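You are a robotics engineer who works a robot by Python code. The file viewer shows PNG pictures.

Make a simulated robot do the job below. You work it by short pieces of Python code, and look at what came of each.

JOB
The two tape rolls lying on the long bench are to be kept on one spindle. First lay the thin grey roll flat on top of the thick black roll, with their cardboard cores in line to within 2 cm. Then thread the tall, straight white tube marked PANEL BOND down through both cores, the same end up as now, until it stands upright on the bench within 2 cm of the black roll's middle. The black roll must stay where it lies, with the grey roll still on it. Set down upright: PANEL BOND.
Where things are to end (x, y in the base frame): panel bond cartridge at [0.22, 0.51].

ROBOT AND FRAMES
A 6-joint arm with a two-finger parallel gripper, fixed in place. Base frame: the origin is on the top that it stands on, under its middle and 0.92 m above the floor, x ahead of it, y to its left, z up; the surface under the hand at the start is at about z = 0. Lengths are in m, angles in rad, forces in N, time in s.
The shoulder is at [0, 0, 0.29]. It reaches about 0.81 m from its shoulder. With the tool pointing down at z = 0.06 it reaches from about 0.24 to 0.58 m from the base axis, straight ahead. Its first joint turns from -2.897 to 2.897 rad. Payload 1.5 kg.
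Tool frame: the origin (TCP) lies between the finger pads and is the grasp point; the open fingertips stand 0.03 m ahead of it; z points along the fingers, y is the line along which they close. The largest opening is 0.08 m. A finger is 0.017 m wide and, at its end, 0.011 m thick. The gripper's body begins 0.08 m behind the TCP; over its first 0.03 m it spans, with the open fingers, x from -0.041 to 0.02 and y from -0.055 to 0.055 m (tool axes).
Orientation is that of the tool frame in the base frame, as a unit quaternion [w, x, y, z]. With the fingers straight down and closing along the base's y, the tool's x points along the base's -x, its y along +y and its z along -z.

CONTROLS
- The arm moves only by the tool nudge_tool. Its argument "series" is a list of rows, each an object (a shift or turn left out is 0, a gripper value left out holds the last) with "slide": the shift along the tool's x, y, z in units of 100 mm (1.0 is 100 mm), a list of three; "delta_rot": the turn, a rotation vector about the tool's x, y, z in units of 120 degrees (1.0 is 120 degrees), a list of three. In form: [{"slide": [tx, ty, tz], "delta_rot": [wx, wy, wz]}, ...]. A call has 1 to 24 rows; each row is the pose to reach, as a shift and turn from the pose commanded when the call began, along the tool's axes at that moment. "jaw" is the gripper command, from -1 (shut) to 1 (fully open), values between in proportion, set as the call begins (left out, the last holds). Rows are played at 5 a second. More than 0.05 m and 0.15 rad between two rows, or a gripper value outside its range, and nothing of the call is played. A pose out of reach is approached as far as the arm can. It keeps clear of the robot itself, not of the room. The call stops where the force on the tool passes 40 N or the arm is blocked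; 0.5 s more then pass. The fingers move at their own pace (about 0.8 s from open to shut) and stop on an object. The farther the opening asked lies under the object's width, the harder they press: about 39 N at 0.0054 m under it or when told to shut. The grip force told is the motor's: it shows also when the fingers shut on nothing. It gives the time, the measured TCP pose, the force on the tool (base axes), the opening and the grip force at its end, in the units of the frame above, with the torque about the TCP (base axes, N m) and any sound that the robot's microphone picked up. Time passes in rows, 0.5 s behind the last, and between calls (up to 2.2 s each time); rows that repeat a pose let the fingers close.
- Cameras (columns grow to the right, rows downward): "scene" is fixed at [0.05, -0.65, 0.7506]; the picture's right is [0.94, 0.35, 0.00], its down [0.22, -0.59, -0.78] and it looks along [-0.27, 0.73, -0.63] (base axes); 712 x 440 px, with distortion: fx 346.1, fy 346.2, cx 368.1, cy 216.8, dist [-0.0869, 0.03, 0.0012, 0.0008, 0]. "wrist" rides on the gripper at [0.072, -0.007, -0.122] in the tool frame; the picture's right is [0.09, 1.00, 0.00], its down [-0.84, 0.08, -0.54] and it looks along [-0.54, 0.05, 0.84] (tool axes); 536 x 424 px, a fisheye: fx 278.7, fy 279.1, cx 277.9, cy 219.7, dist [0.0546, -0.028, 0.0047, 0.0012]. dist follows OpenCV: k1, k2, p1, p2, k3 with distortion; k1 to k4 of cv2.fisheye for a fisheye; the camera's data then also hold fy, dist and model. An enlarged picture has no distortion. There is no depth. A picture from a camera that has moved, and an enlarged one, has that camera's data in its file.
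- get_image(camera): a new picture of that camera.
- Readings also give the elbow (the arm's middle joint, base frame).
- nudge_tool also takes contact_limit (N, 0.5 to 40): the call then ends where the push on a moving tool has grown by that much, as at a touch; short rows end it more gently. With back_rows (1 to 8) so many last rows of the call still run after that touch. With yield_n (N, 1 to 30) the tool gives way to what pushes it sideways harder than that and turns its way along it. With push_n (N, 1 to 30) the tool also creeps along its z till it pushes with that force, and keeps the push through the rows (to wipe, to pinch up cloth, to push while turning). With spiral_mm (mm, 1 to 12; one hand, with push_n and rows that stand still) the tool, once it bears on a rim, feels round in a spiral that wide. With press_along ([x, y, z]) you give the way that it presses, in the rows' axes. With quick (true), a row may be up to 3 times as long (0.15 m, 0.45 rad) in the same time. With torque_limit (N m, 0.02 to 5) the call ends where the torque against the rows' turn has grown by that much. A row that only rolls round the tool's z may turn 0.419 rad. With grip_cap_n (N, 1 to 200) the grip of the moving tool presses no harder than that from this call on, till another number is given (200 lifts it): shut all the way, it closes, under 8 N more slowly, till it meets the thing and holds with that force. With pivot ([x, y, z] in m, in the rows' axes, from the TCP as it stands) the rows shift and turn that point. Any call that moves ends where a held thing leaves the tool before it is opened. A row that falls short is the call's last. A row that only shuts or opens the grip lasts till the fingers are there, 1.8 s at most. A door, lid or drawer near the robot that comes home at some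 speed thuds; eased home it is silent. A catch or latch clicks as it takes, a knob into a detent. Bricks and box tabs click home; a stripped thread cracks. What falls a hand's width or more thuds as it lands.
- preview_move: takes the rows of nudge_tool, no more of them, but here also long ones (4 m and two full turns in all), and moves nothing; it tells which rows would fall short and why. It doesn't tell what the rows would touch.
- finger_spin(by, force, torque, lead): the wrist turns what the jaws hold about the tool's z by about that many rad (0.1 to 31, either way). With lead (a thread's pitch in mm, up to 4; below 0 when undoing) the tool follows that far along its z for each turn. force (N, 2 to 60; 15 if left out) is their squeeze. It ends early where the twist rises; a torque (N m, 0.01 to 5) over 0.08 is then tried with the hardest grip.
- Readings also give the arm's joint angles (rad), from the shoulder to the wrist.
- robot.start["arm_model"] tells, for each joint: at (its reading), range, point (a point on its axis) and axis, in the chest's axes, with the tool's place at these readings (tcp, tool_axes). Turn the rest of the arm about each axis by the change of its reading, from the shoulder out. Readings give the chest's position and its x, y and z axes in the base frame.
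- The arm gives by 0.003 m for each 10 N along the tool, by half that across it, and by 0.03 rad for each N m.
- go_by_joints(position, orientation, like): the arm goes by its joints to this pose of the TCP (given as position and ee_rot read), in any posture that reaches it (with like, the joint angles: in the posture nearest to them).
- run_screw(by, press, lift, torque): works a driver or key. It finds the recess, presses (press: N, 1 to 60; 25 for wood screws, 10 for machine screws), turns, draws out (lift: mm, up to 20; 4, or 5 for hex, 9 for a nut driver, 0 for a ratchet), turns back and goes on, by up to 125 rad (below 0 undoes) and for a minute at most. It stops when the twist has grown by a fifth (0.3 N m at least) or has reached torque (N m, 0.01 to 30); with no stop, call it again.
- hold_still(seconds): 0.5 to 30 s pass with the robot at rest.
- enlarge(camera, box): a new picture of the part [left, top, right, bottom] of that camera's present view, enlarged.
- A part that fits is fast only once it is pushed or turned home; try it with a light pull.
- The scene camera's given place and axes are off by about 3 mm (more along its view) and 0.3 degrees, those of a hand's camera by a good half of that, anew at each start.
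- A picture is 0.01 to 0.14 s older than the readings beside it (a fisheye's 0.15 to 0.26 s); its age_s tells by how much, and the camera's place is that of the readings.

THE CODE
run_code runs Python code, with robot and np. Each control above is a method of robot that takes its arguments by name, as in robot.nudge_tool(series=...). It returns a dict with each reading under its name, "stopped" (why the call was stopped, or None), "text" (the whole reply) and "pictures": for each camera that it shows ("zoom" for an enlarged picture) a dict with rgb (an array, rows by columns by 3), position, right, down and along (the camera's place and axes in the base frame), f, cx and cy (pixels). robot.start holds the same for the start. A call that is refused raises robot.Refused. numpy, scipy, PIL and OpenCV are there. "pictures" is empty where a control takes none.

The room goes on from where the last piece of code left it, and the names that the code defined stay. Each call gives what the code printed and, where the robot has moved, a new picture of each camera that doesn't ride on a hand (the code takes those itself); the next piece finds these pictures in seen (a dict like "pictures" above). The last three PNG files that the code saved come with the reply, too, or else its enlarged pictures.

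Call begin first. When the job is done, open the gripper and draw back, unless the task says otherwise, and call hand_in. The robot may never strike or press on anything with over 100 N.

Request:
begin()

```text
The code runs in /workdir/runs/start0.
t: 0.0
position: [0.1901, 0.288, 0.2807]
ee_rot: [0.0, 0.0, 1.0, 0.0]
force: [-0.3, 0.0, -0.2]
ft_torque: [0.02, 0.01, 0.03]
width: 0.0798
gripper_force: 0.0
joint angles: [-0.988, 0.147, 0.0, 1.806, -0.4, 1.407, 0.586]
elbow: [0.04, 0.062, 0.582]
chest position: [-0.0012, 0.0008, 0.2899]
chest axes: [[1.0, -0.0002, 0.0], [0.0002, 1.0, 0.0], [0.0, 0.0, 1.0]]
at 0 s; pictures: scene
```

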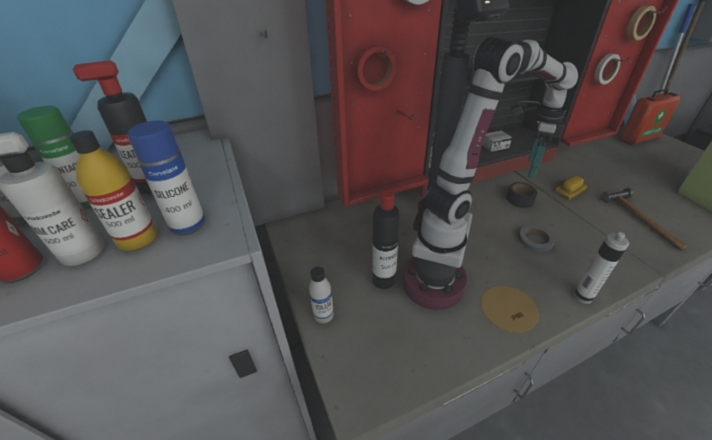

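```python
from PIL import Image
import cv2, json
print({k:(v if k!='pictures' else None) for k,v in robot.start.items()})
def save(p,name,s=1):
    im=Image.fromarray(p['rgb'])
    if s!=1: im=im.resize((int(im.width*s),int(im.height*s)),Image.LANCZOS)
    im.save(name)
w=robot.get_image(camera='wrist')
print(w['text'])
W0=w['pictures']['wrist']
print({k:v for k,v in W0.items() if k!='rgb'})
save(W0,'w0.png',2)
z=robot.enlarge(camera='scene',box=[470,130,700,330])
Z0=z['pictures']['zoom']
print({k:v for k,v in Z0.items() if k!='rgb'},Z0['rgb'].shape)
save(Z0,'z0.png')
S0=robot.start['pictures']['scene']
save(S0,'s0.png',2)
```

```text
{'stopped': None, 'text': 't: 0.0\nposition: [0.1901, 0.288, 0.2807]\nee_rot: [0.0, 0.0, 1.0, 0.0]\nforce: [-0.3, 0.0, -0.2]\nft_torque: [0.02, 0.01, 0.03]\nwidth: 0.0798\ngripper_force: 0.0\njoint angles: [-0.988, 0.147, 0.0, 1.806, -0.4, 1.407, 0.586]\nelbow: [0.04, 0.062, 0.582]\nchest position: [-0.0012, 0.0008, 0.2899]\nchest axes: [[1.0, -0.0002, 0.0], [0.0002, 1.0, 0.0], [0.0, 0.0, 1.0]]', 't': 0.0, 'position': [0.1901, 0.288, 0.2807], 'ee_rot': [0.0, 0.0, 1.0, 0.0], 'force': [-0.3, 0.0, -0.2], 'ft_torque': [0.02, 0.01, 0.03], 'width': 0.0798, 'gripper_force': 0.0, 'joint angles': [-0.988, 0.147, 0.0, 1.806, -0.4, 1.407, 0.586], 'elbow': [0.04, 0.062, 0.582], 'chest position': [-0.0012, 0.0008, 0.2899], 'chest axes': [[1.0, -0.0002, 0.0], [0.0002, 1.0, 0.0], [0.0, 0.0, 1.0]], 'pictures': None, 'arm_model': {'at': [-0.98838, 0.14626, 0.0, 1.80607, -0.39881, 1.40639, 0.58661], 'range': [[-2.86234, 2.86234], [-1.46608, 2.05949], [0.0, 0.0], [0.03491, 2.56563], [-2.86234, 2.86234], [-2.86234, 2.86234], [-3.00197, 3.00197]], 'point': [[0.0, 0.0, -0.1], [0.0, 0.0, 0.0], [0.0072, 0.011, 0.0891], [0.0404, 0.0613, 0.2925], [0.0923, 0.1401, 0.287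], [0.1895, 0.2876, 0.2161], [0.1894, 0.2878, 0.1461]], 'axis': [[0.0, 0.0, -1.0], [-0.8351, 0.5501, 0.0], [0.0, 0.0, 0.0], [-0.8351, 0.5501, 0.0], [0.5106, 0.7751, -0.3723], [-0.4799, 0.7221, -0.4983], [-0.0013, 0.0017, -1.0]], 'slides': [False, False, False, False, False, False, False], 'tcp': [0.1892, 0.288, -0.0089], 'tool_axes': [[-1.0, 0.0001, 0.0013], [0.0001, 1.0, 0.0017], [-0.0013, 0.0017, -1.0]]}}
taken
{'position': array([0.1181, 0.2808, 0.4035]), 'right': array([-0.0911,  0.9959,  0.0012]), 'down': array([0.837 , 0.0759, 0.5418]), 'along': array([ 0.5395,  0.0504, -0.8405]), 'f': 278.7, 'cx': 277.9, 'cy': 219.7, 'fy': 279.1, 'dist': array([ 0.0546, -0.028 ,  0.0047,  0.0012]), 'model': 'fisheye', 'age_s': 0.2}
{'position': array([ 0.05  , -0.65  ,  0.7506]), 'right': array([0.9358, 0.3526, 0.    ]), 'down': array([ 0.2219, -0.589 , -0.7771]), 'along': array([-0.274 ,  0.7272, -0.6294]), 'f': 721.7, 'cx': -117.6, 'cy': 193.1, 'age_s': 0.016} (443, 712, 3)
at 0 s; pictures: w0.png, z0.png, s0.png
```

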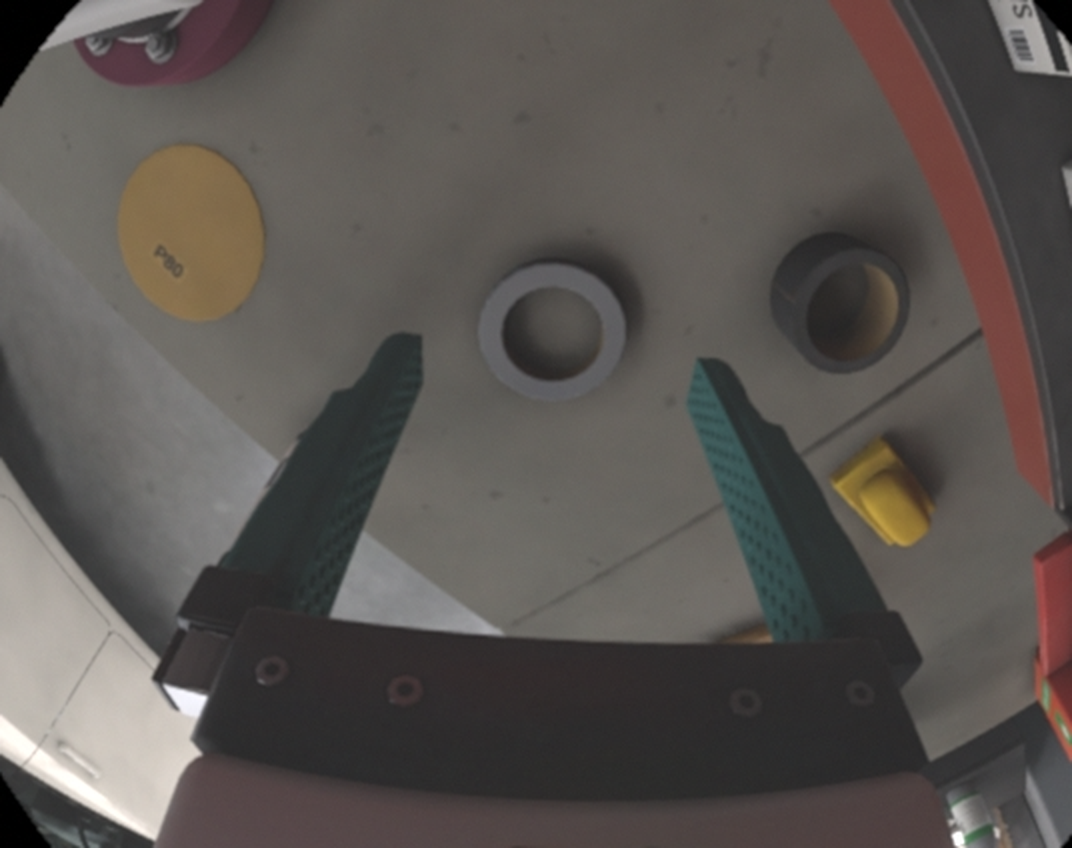

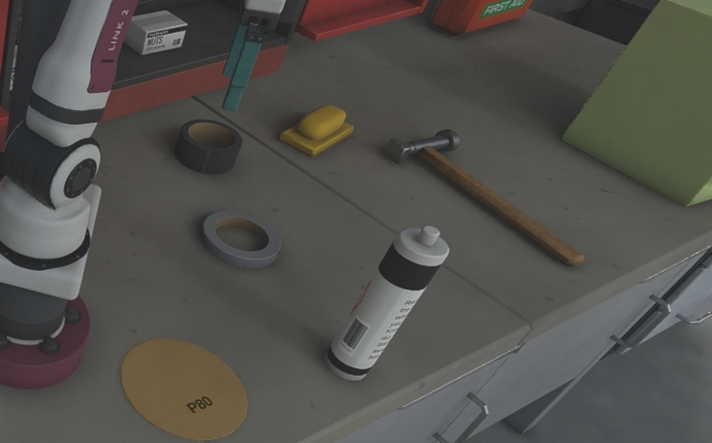

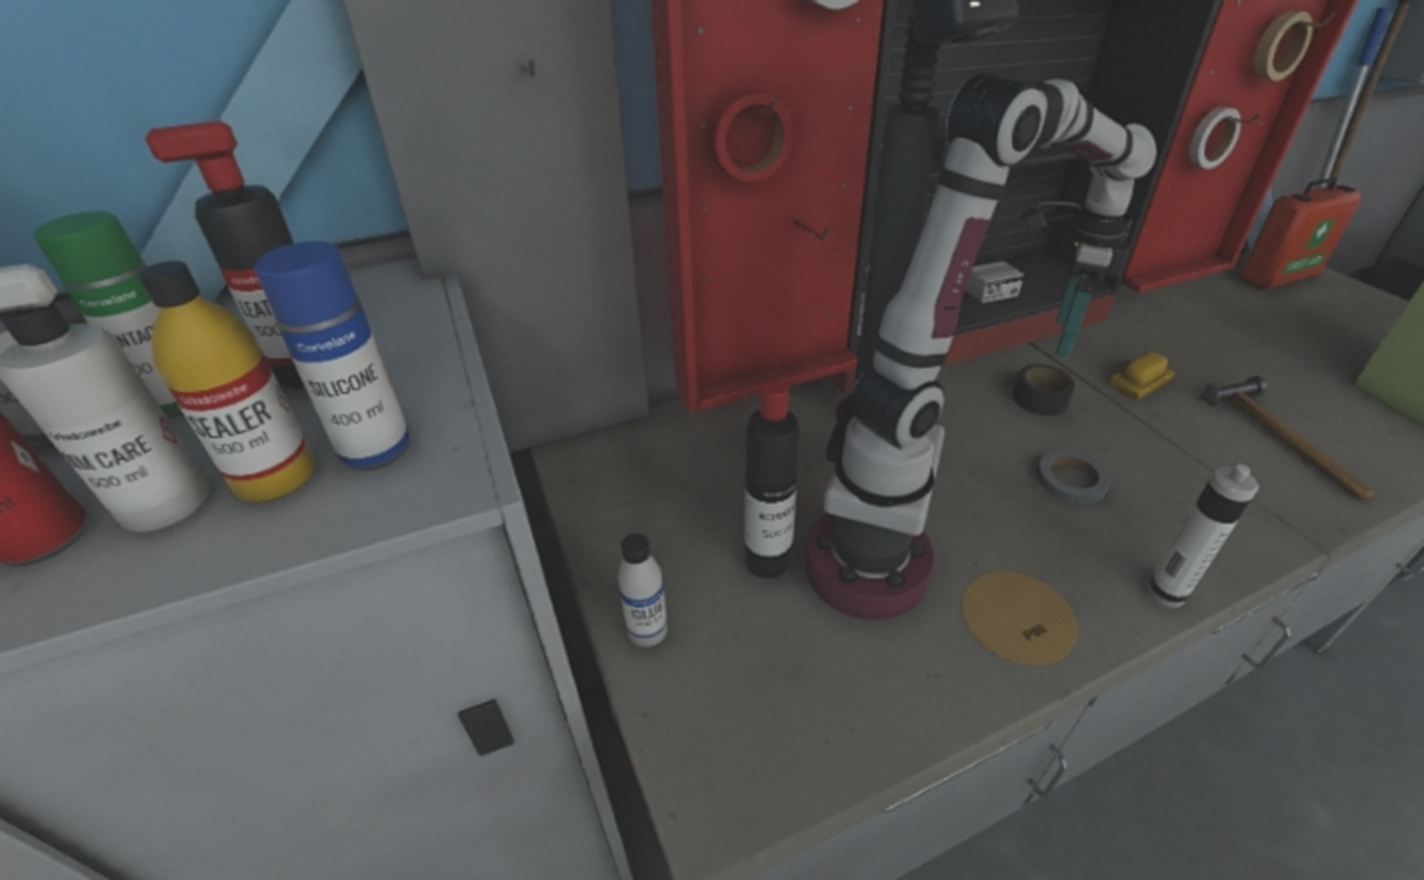

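```python
from scipy.spatial.transform import Rotation as Rot
from scipy.optimize import least_squares
def Kof(p): return np.array([[p['f'],0,p['cx']],[0,p.get('fy',p['f']),p['cy']],[0,0,1.]])
def Rc(p): return np.array([p['right'],p['down'],p['along']],float)
def rays(p,uv):
    uv=np.array(uv,float).reshape(-1,1,2)
    if p.get('model')=='fisheye':
        n=cv2.fisheye.undistortPoints(uv,Kof(p),np.array(p['dist'],float)).reshape(-1,2)
    elif 'dist' in p:
        n=cv2.undistortPoints(uv,Kof(p),np.array(p['dist'],float)).reshape(-1,2)
    else:
        n=(uv.reshape(-1,2)-[p['cx'],p['cy']])/p['f']
    d=np.c_[n,np.ones(len(n))]@Rc(p)
    return d/np.linalg.norm(d,axis=1)[:,None]
def onz(p,uv,z=0):
    d=rays(p,uv); o=np.array(p['position'])
    return o+d*((z-o[2])/d[:,2])[:,None]
def proj(p,X):
    X=np.array(X,float).reshape(-1,3)
    c=(X-np.array(p['position']))@Rc(p).T
    if p.get('model')=='fisheye':
        r=np.hypot(c[:,0],c[:,1]); th=np.arctan2(r,c[:,2]); k=p['dist']
        td=th*(1+k[0]*th**2+k[1]*th**4+k[2]*th**6+k[3]*th**8)
        s=td/np.maximum(r,1e-9)
        return np.c_[p['f']*c[:,0]*s+p['cx'],p['fy']*c[:,1]*s+p['cy']]
    elif 'dist' in p:
        return cv2.projectPoints(c,np.zeros(3),np.zeros(3),Kof(p),np.array(p['dist'],float))[0].reshape(-1,2)
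    return np.c_[p['f']*c[:,0]/c[:,2]+p['cx'],p['f']*c[:,1]/c[:,2]+p['cy']]
print({k:v for k,v in S0.items() if k!='rgb'})
print('grey',onz(W0,[[276,165]],0.02), onz(Z0,[[242,234]],0.02))
print('black',onz(W0,[[429,155]],0.05), onz(Z0,[[210,134]],0.05))
print('tube',onz(Z0,[[347,365]],0.0))
Za=robot.enlarge(camera='scene',box=[555,220,655,315])['pictures']['zoom'];save(Za,'za.png',1.5)
Zb=robot.enlarge(camera='scene',box=[480,170,590,260])['pictures']['zoom'];save(Zb,'zb.png',1.5)
Zc=robot.enlarge(camera='wrist',box=[220,90,470,220])['pictures']['zoom'];save(Zc,'zc.png',2)
print(Za['rgb'].shape,Zb['rgb'].shape,Zc['rgb'].shape)
```

```text
{'position': array([ 0.05  , -0.65  ,  0.7506]), 'right': array([0.9358, 0.3526, 0.    ]), 'down': array([ 0.2219, -0.589 , -0.7771]), 'along': array([-0.274 ,  0.7272, -0.6294]), 'f': 346.1, 'cx': 368.1, 'cy': 216.8, 'fy': 346.2, 'dist': array([-0.0869,  0.03  ,  0.0012,  0.0008,  0.    ]), 'model': 'radial', 'age_s': 0.016}
grey [[0.26954153 0.29233075 0.02      ]] [[0.27224234 0.2933121  0.02      ]]
black [[0.21504147 0.5087551  0.05      ]] [[0.21422031 0.50844047 0.05      ]]
tube [[4.01371515e-01 1.00047899e-01 1.11022302e-16]]
(443, 712, 3) (443, 712, 3) (536, 536, 3)
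at 0 s; pictures: za.png, zb.png, zc.png
```

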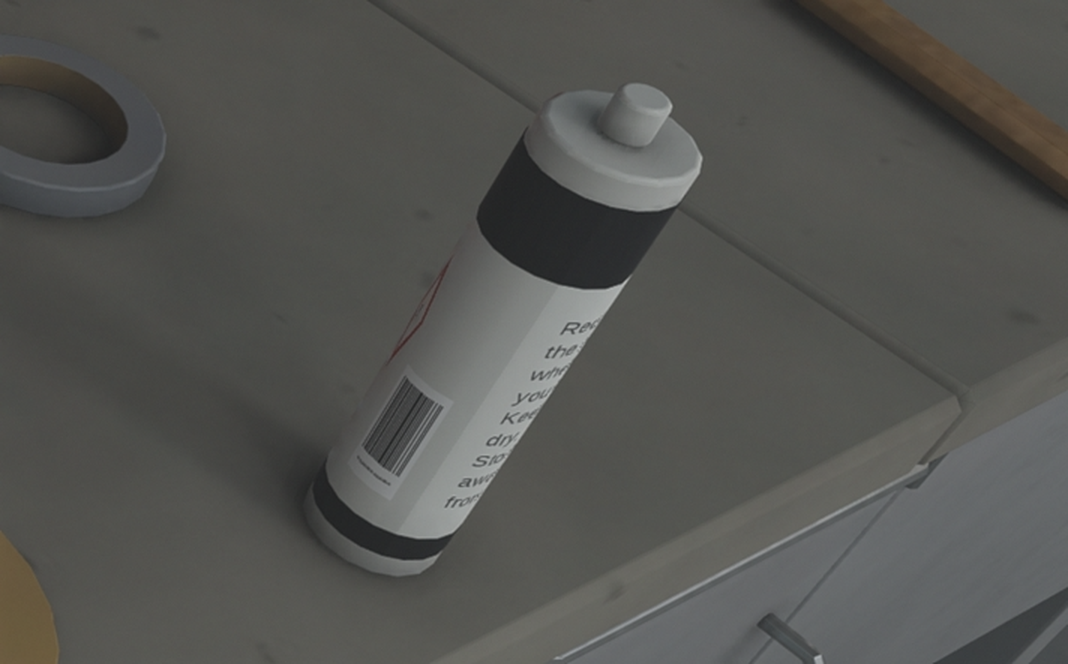

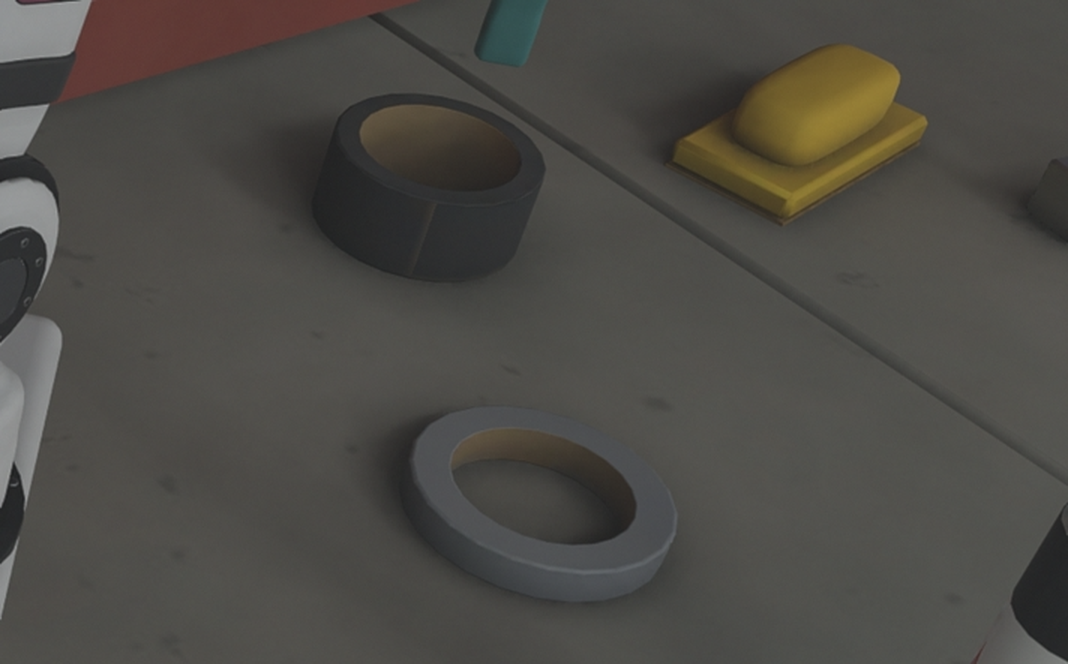

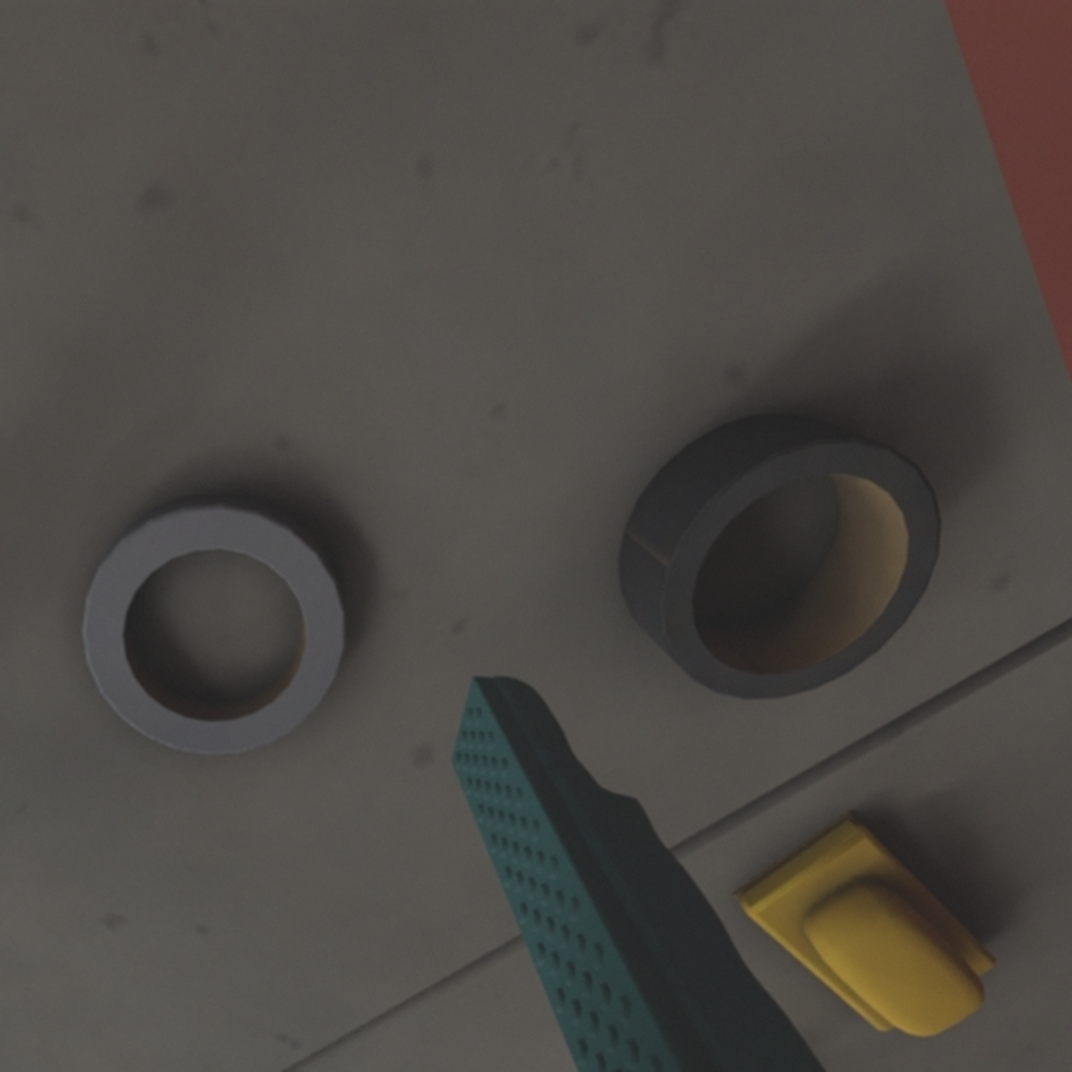

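```python
def us(pts,s): return (np.array(pts,float)+0.5)/s-0.5
def fitroll(obs,x0):
    # obs: list of (pic, pts, kind) ; params cx,cy,h,ro,ri
    def res(x):
        out=[]
        for p,pts,kind in obs:
            z=x[2] if kind in('o','i') else 0.0
            r=x[3] if kind in('o','b') else x[4]
            P=onz(p,pts,z)
            out+=list(np.hypot(P[:,0]-x[0],P[:,1]-x[1])-r)
        return np.array(out)
    s=least_squares(res,x0)
    return s.x,res(s.x)
np.set_printoptions(precision=4,suppress=True,linewidth=150)
g,r=fitroll([(Zc,us([(83,630),(214,753),(344,630),(214,506)],2),'o'),(Zc,us([(124,632),(215,721),(305,632),(215,549)],2),'i'),
 (Zb,us([(412,465),(500,406),(677,520),(580,572)],1.5),'o'),(Zb,us([(451,463),(510,427),(636,508),(575,544)],1.5),'i'),(Zb,us([(575,601),(402,490)],1.5),'b')],[0.27,0.29,0.02,0.05,0.04])
print(g,r)
b,r=fitroll([(Zc,us([(663,600),(760,698),(941,525),(850,440)],2),'o'),(Zc,us([(693,600),(765,672),(908,540),(845,474)],2),'i'),(Zc,us([(619,570),(770,413)],2),'b'),
 (Zb,us([(335,135),(410,93),(545,170),(470,205)],1.5),'o'),(Zb,us([(360,135),(415,104),(521,165),(470,190)],1.5),'i'),(Zb,us([(440,281),(313,205)],1.5),'b')],[0.21,0.51,0.05,0.05,0.04])
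print(b,r)
P=onz(Za,us([(305,510),(330,548),(385,575),(420,572),(437,560)],1.5),0);print(P)
for h in [0.19,0.2,0.21,0.215,0.22,0.23]:
    P=onz(Za,us([(540,115),(590,90),(702,160),(650,180),(580,165)],1.5),h)
    s=least_squares(lambda x:np.hypot(P[:,0]-x[0],P[:,1]-x[1])-x[2],[0.4,0.1,0.025]);print(h,s.x)
for h in [0.22,0.23,0.24]: print(onz(Za,us([(647,96)],1.5),h))
print(onz(W0,us([(835,0),(935,200),(1020,480),(1050,505)],2),0))
print(onz(Z0,[(110,118),(280,72)],0))
```

```text
[0.2722 0.2937 0.0209 0.0538 0.0378] [ 0.001   0.0012 -0.0006 -0.0006  0.      0.0013 -0.0007 -0.0014  0.0015 -0.0005 -0.0005  0.0013  0.001   0.0009 -0.0009 -0.0002 -0.0029  0.0001]
[0.2174 0.5071 0.0499 0.0488 0.0379] [ 0.0014  0.0007 -0.001  -0.0008  0.0013  0.0005 -0.0013 -0.0011  0.0008 -0.0009  0.0021  0.0005 -0.0004  0.0008  0.0008  0.0012 -0.0005 -0.0009
 -0.0038  0.0006]
[[ 0.3753  0.0996  0.    ]
 [ 0.3828  0.0825 -0.    ]
 [ 0.4017  0.0758  0.    ]
 [ 0.4148  0.0822  0.    ]
 [ 0.4218  0.091   0.    ]]
0.19 [0.4128 0.1319 0.0249]
0.2 [0.4063 0.118  0.0244]
0.21 [0.3998 0.104  0.024 ]
0.215 [0.3966 0.097  0.0238]
0.22 [0.3934 0.0901 0.0236]
0.23 [0.3869 0.0761 0.0231]
[[0.4067 0.1165 0.22  ]]
[[0.4   0.102 0.23 ]]
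[[0.3933 0.0876 0.24  ]]
[[-0.0026  0.465   0.    ]
 [ 0.1237  0.5849  0.    ]
 [ 0.3836  0.8471  0.    ]
 [ 0.4183  0.9383  0.    ]]
[[0.0473 0.5811 0.    ]
 [0.3573 0.8847 0.    ]]
at 0 s; pictures: none, as the robot has not moved
```

```python
Zd=robot.enlarge(camera='scene',box=[400,0,680,220])['pictures']['zoom'];save(Zd,'zd.png',2)
Ze=robot.enlarge(camera='wrist',box=[336,0,536,330])['pictures']['zoom'];save(Ze,'ze.png',2)
```

```text
at 0 s; pictures: zd.png, ze.png
```

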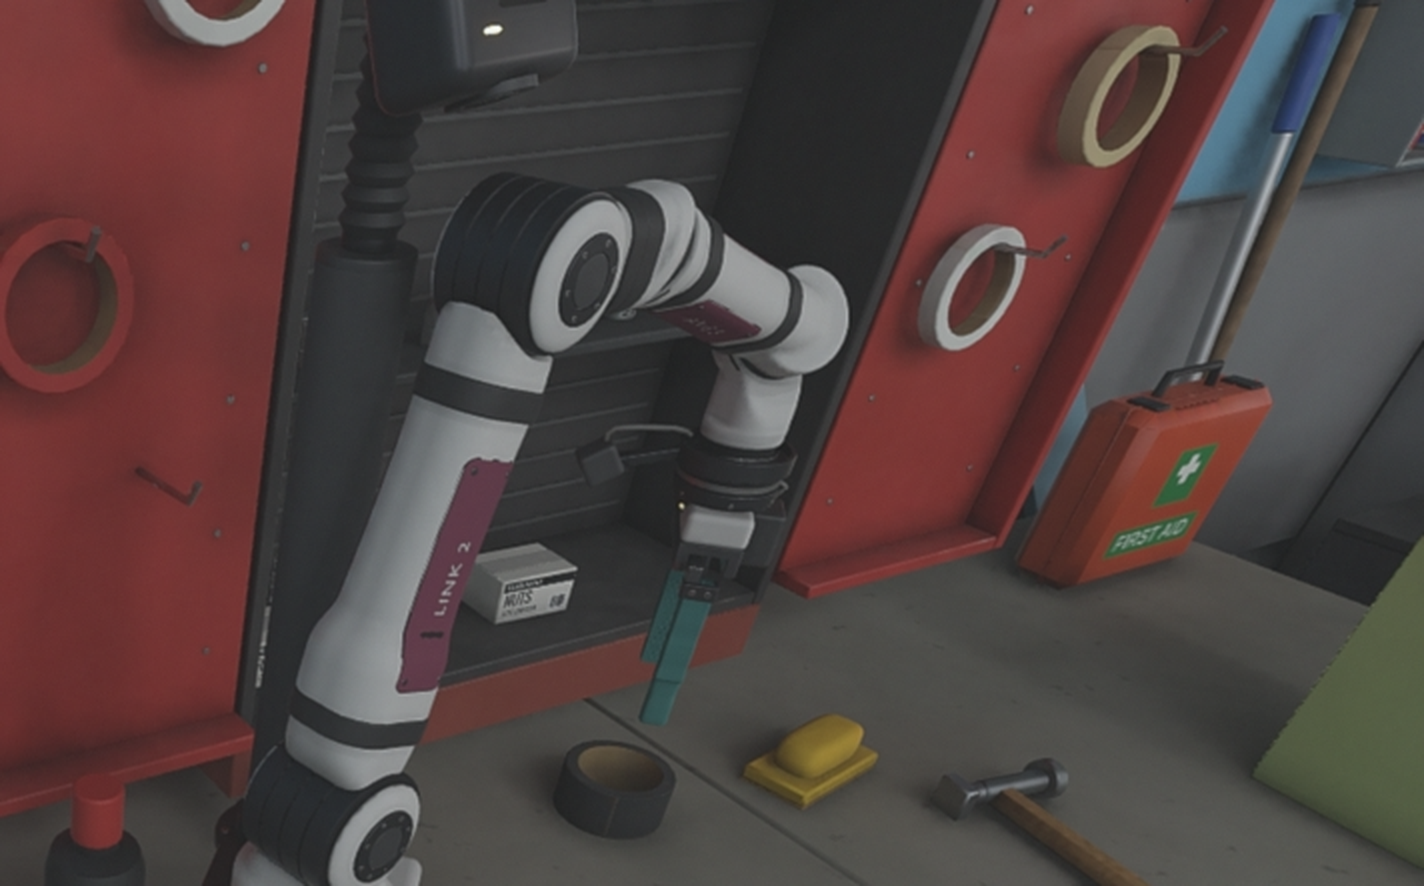

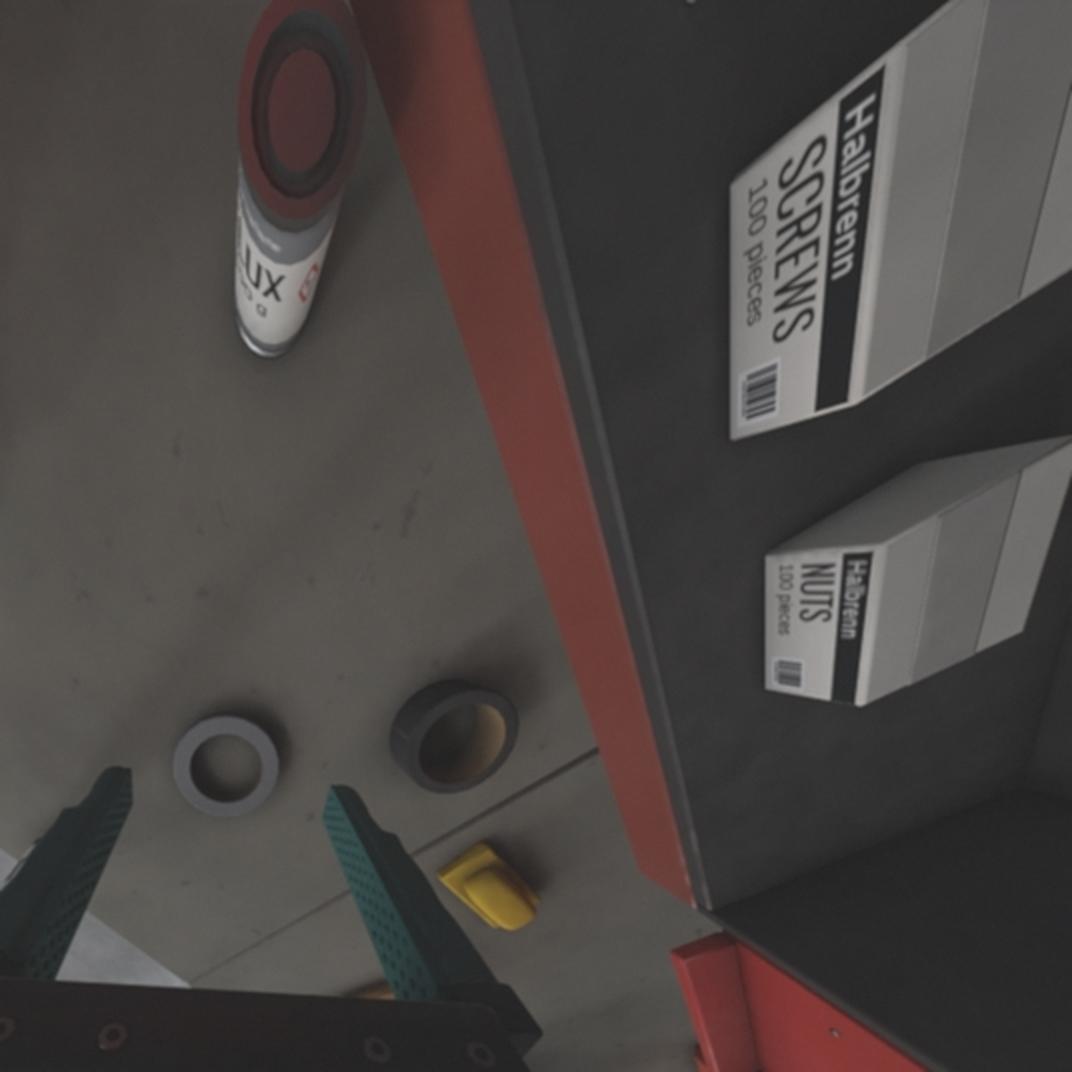

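```python
def q2R(q): return Rot.from_quat([q[1],q[2],q[3],q[0]])
def R2q(R):
    q=R.as_quat(); return [q[3],q[0],q[1],q[2]]
cmd={'p':np.array(robot.start['position']),'R':q2R(robot.start['ee_rot'])}
last=robot.start
def Rtool(azx,tilt=0):
    # azx: azimuth(deg) of -tool x (the 'outward' direction); tilt: fingers lean outward
    R0=q2R([0,0,1,0])
    return Rot.from_euler('z',azx,degrees=True)*Rot.from_euler('y',-tilt,degrees=True)*R0
def rows_to(p,R,step=0.02,astep=0.1,ease=True,hold=0):
    dp=cmd['R'].inv().apply(np.array(p)-cmd['p']); rv=(cmd['R'].inv()*R).as_rotvec()
    k=1.5 if ease else 1
    n=int(max(1,np.ceil(k*np.linalg.norm(dp)/step),np.ceil(k*np.linalg.norm(rv)/astep)))
    n=min(n,24-hold)
    rows=[]
    for i in range(1,n+1):
        s=i/n
        if ease: s=3*s*s-2*s**3
        rows.append({'slide':[float(v) for v in dp*s/0.1],'delta_rot':[float(v) for v in rv*s/np.radians(120)]})
    return rows+[rows[-1]]*hold
def show(r):
    R=q2R(r['ee_rot'])
    print('t',r['t'],'pos',r['position'],'cmd',cmd['p'],'dR',(R*cmd['R'].inv()).as_rotvec(),'F',r['force'],'T',r['ft_torque'],'w',r['width'],'gf',r['gripper_force'],'stopped',r['stopped'])
    print('   q',r['joint angles'],'elbow',r['elbow'])
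    for l in r['text'].split('\n'):
        if l.split(':')[0] not in ('t','position','ee_rot','force','ft_torque','width','gripper_force','joint angles','elbow','chest position','chest axes'): print('   >',l)
def move(p=None,R=None,step=0.02,astep=0.1,ease=True,hold=0,**kw):
    global last
    p=cmd['p'] if p is None else np.array(p,float); R=cmd['R'] if R is None else R
    r=robot.nudge_tool(series=rows_to(p,R,step,astep,ease,hold),**kw)
    if r['stopped'] is None: cmd['p']=p.copy(); cmd['R']=R
    else: cmd['p']=np.array(r['position']); cmd['R']=q2R(r['ee_rot'])
    last=r; show(r); return r
def prev(p,R):
    print(robot.preview_move(series=rows_to(p,R))['text'])
def wr(name=None,s=2):
    p=robot.get_image(camera='wrist')['pictures']['wrist']
    if name: save(p,name,s)
    return p
def zoom(cam,box,name=None,s=1.5):
    p=robot.enlarge(camera=cam,box=[int(v) for v in box])['pictures']['zoom']
    if name: save(p,name,s)
    return p
Rg=Rtool(45)
print(Rg.as_matrix())
u=np.array([1,-1,0])/np.sqrt(2)
G=np.array([g[0],g[1],0]); B=np.array([b[0],b[1],0])
pg=G+u*0.046
prev(pg+[0,0,0.13],Rg)
move(pg+[0,0,0.13],Rg,hold=2,jaw=0.1)
W1=wr('w1.png')
```

```text
[[-0.7071 -0.7071  0.    ]
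 [-0.7071  0.7071  0.    ]
 [-0.      0.     -1.    ]]
every row is in reach
t 3.5 pos [0.3042, 0.2609, 0.1304] cmd [0.3048 0.2612 0.13  ] dR [ 0.0026 -0.0011 -0.0014] F [-0.2, 0.5, 0.5] T [-0.03, -0.01, 0.03] w 0.0443 gf 0.0 stopped None
   q [-0.709, 0.541, 0.0, 1.815, -0.234, 0.911, -0.321] elbow [0.1373, 0.1168, 0.5323]
   > mean force: [0.02, 0.17, 0.1]
   > joints allow a turn about the tool's z of: [3.316, -2.618]
at 4 s; pictures: scene, w1.png
```

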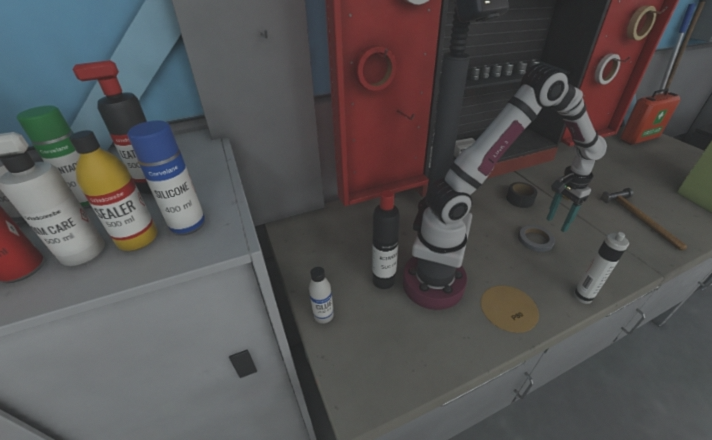

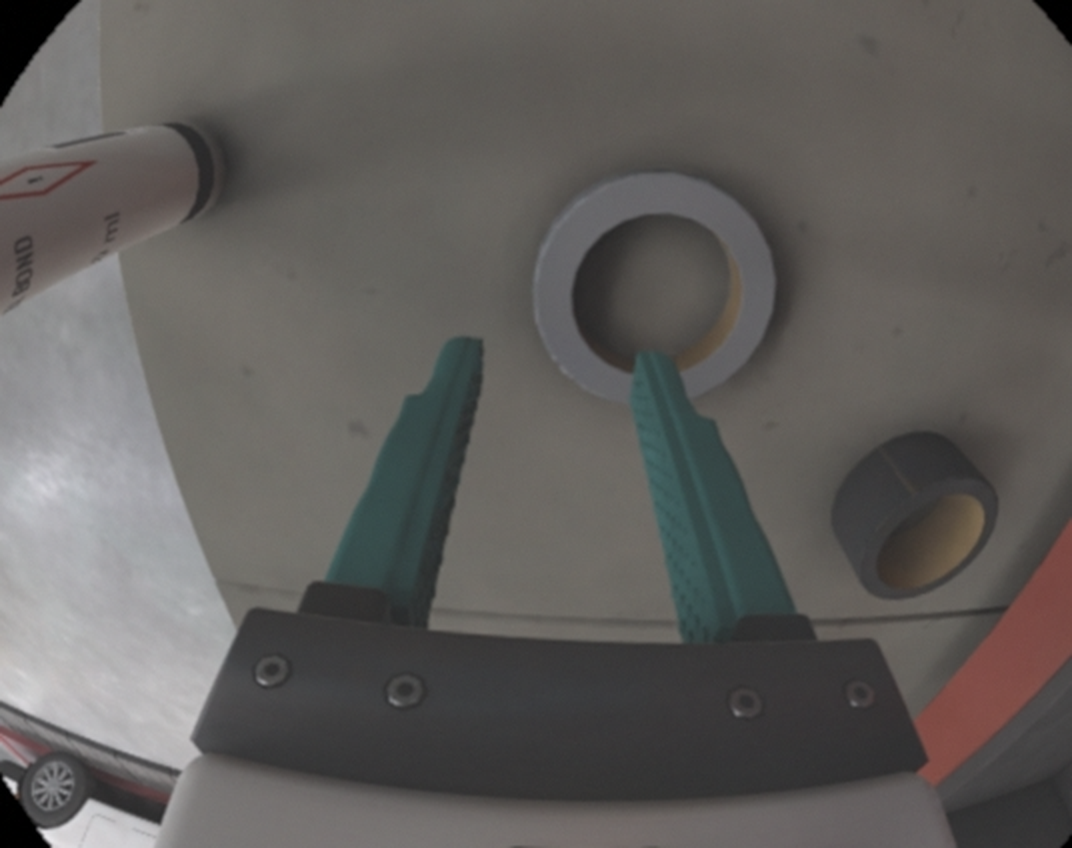

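```python
from scipy.ndimage import map_coordinates, gaussian_filter
def circ(c,r,z,a=None,n=72):
    a=np.linspace(0,2*np.pi,n,endpoint=False) if a is None else np.array(a)
    return np.c_[c[0]+r*np.cos(a),c[1]+r*np.sin(a),np.full(len(a),z)]
def overlay(p,sets,name,s=2):
    im=cv2.resize(p['rgb'],None,fx=s,fy=s,interpolation=cv2.INTER_CUBIC)
    cols=[(255,0,0),(0,255,0),(0,120,255),(255,255,0),(255,0,255),(0,255,255)]
    for i,X in enumerate(sets):
        for q in (proj(p,X)+0.5)*s-0.5:
            cv2.circle(im,(int(round(q[0])),int(round(q[1]))),1,cols[i%6],-1)
    Image.fromarray(im).save(name)
def edges(p,c,r,z,win=0.004,n=72,thr=2.0):
    im=gaussian_filter(p['rgb'].astype(float),(1,1,0))
    out=[]
    for a in np.linspace(0,2*np.pi,n,endpoint=False):
        rr=np.linspace(r-win,r+win,41)
        X=np.c_[c[0]+rr*np.cos(a),c[1]+rr*np.sin(a),np.full(41,z)]
        uv=proj(p,X)
        if uv.min()<1 or uv[:,0].max()>im.shape[1]-2 or uv[:,1].max()>im.shape[0]-2: continue
        v=np.stack([map_coordinates(im[...,k],[uv[:,1],uv[:,0]],order=1) for k in range(3)],1)
        gr=np.linalg.norm(np.gradient(v,axis=0),axis=1)
        gr=gaussian_filter(gr,1)
        i=gr.argmax()
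        if 2<i<38 and gr[i]*10>thr: out.append(uv[i])
    return np.array(out)
def fitc(p,uv,z,x0):
    P=onz(p,uv,z)
    s=least_squares(lambda x:np.hypot(P[:,0]-x[0],P[:,1]-x[1])-x[2],x0,loss='cauchy',f_scale=0.0004)
    return s.x,np.median(np.abs(s.fun)),len(P)
Z1=zoom('wrist',[255,70,405,215])
for p in (Z1,Zc,Zb):
  for r in (0.054,0.038):
    print(fitc(p,edges(p,G,r,0.02),0.02,[G[0],G[1],r]))
overlay(Z1,[circ(G,0.054,0.02),circ(G,0.038,0.02),circ(G,0.038,0.0)],'o1.png')
Z2=zoom('wrist',[405,205,510,310])
for p in (Z2,Zc,Zb):
  for r in (0.049,0.038):
    print(fitc(p,edges(p,B,r,0.05),0.05,[B[0],B[1],r]))
overlay(Z2,[circ(B,0.049,0.05),circ(B,0.038,0.05),circ(B,0.049,0.0)],'o2.png')
Z3=zoom('wrist',[0,30,130,170],'z3.png',2)
```

```text
(array([0.2716, 0.2941, 0.0542]), np.float64(0.000164097329033195), 70)
(array([0.2716, 0.2948, 0.0379]), np.float64(7.32774806766548e-05), 70)
(array([0.2739, 0.2927, 0.0543]), np.float64(0.00014306896943075756), 72)
(array([0.274 , 0.2932, 0.0378]), np.float64(0.00011001627258493824), 72)
(array([0.2717, 0.2926, 0.0547]), np.float64(0.00034407787378348126), 71)
(array([0.2716, 0.2942, 0.0379]), np.float64(0.00010528334352785662), 72)
(array([0.2172, 0.5056, 0.0493]), np.float64(0.000261336606973292), 71)
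(array([0.2173, 0.5065, 0.038 ]), np.float64(0.0001267817443732916), 72)
(array([0.2188, 0.506 , 0.0487]), np.float64(0.0003494168143464288), 69)
(array([0.2186, 0.506 , 0.038 ]), np.float64(9.465130169832373e-05), 72)
(array([0.2161, 0.5062, 0.0496]), np.float64(0.000329896763568531), 69)
(array([0.2165, 0.5071, 0.0384]), np.float64(0.00012273681240048198), 72)
at 4 s; pictures: o1.png, o2.png, z3.png
```

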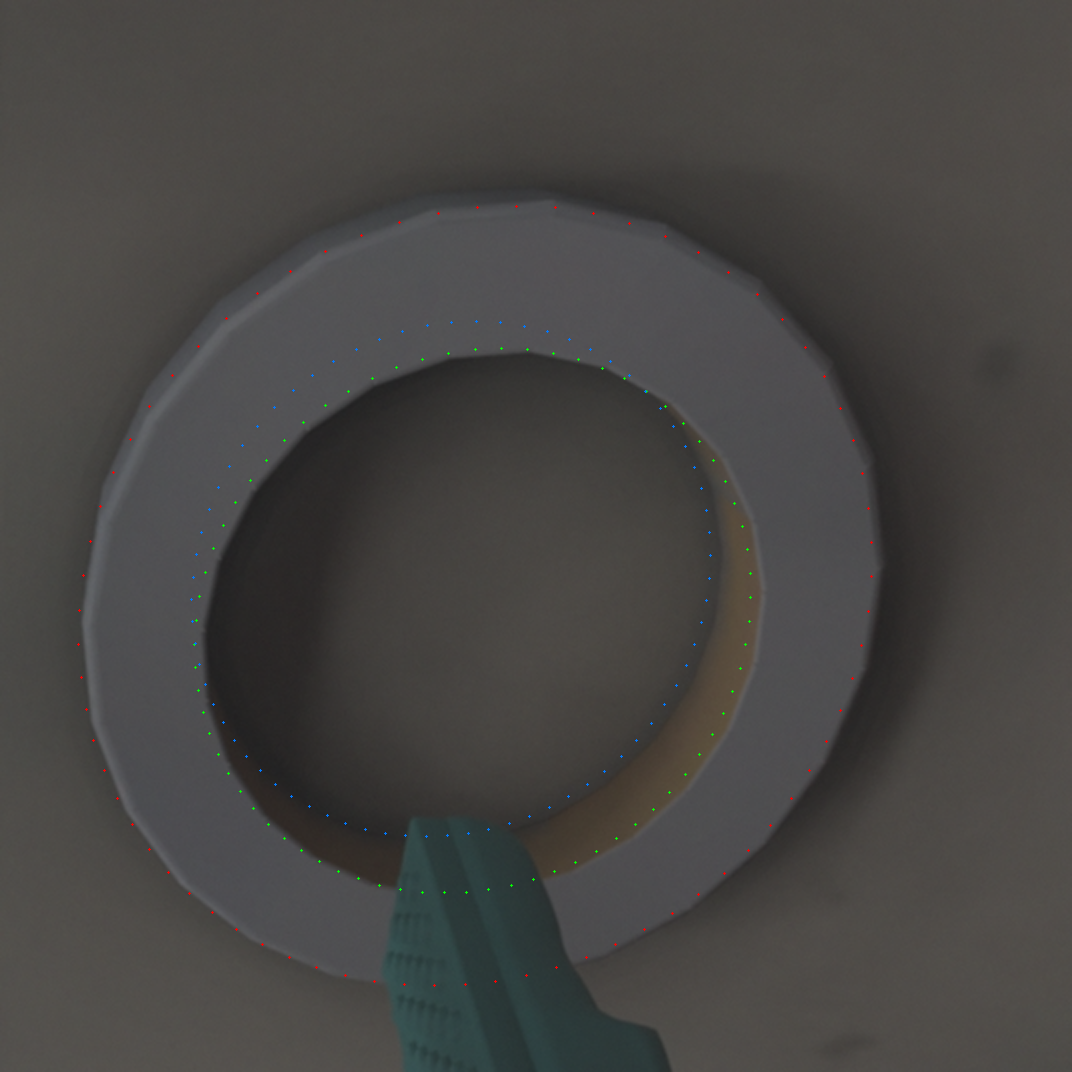

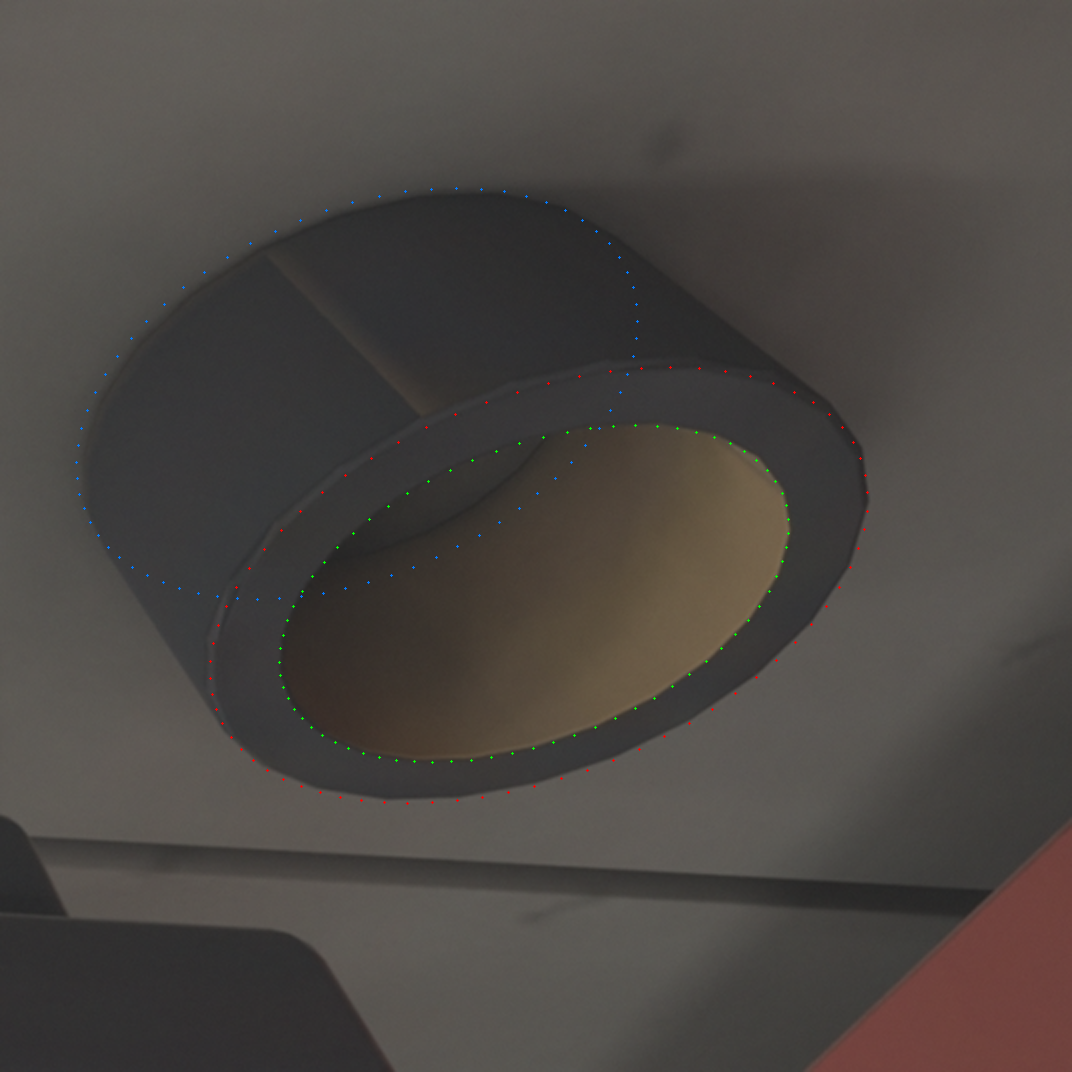

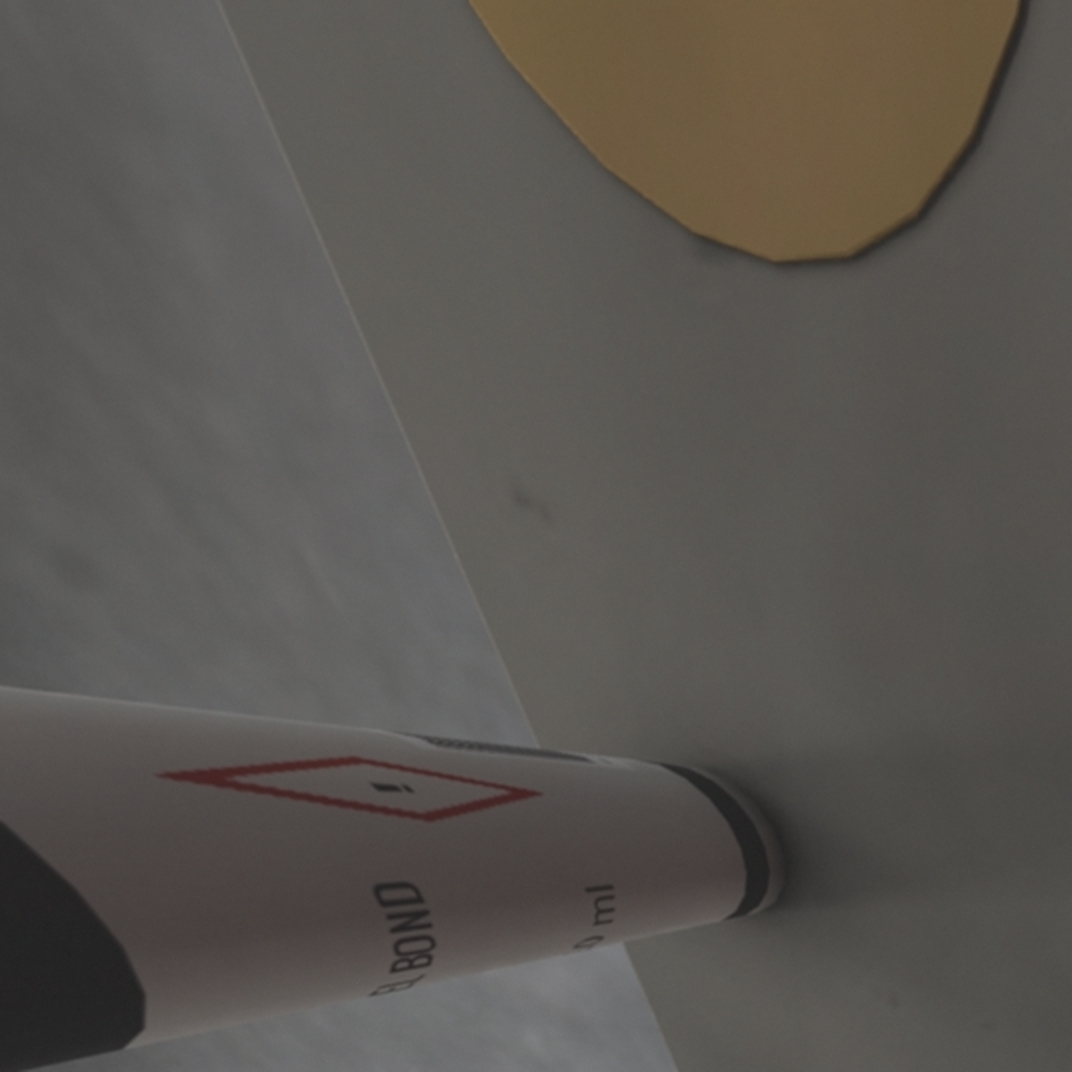

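```python
G=np.array([0.2718,0.2944,0]); B=np.array([0.2175,0.5064,0])
pg=G+u*0.046
move(pg+[0,0,0.065],Rg)
move(pg+[0,0,0.034],Rg,step=0.006,contact_limit=4,hold=2)
W2=wr('w2.png')
Z4=zoom('scene',[500,190,600,270],'z4.png')
```

```text
t 4.9 pos [0.3019, 0.2615, 0.0648] cmd [0.3043 0.2619 0.065 ] dR [ 0.0029  0.0034 -0.0014] F [0.4, 0.0, 0.7] T [-0.01, 0.0, -0.03] w 0.0443 gf 0.1 stopped None
   q [-0.71, 0.693, 0.0, 1.836, -0.178, 0.712, -0.264] elbow [0.1624, 0.1363, 0.4987]
   > joints allow a turn about the tool's z of: [3.142, -2.618]
t 7.1 pos [0.303, 0.2626, 0.0345] cmd [0.3043 0.2619 0.034 ] dR [ 0.0029  0.0034 -0.0014] F [0.4, 0.0, 0.4] T [0.01, 0.01, -0.01] w 0.0443 gf 0.1 stopped None
   q [-0.712, 0.771, 0.0, 1.829, -0.154, 0.627, -0.239] elbow [0.1768, 0.1516, 0.4836]
   > mean force: [0.22, 0.29, 0.05]
   > joints allow a turn about the tool's z of: [3.142, -2.793]
at 7 s; pictures: scene, w2.png, z4.png
```

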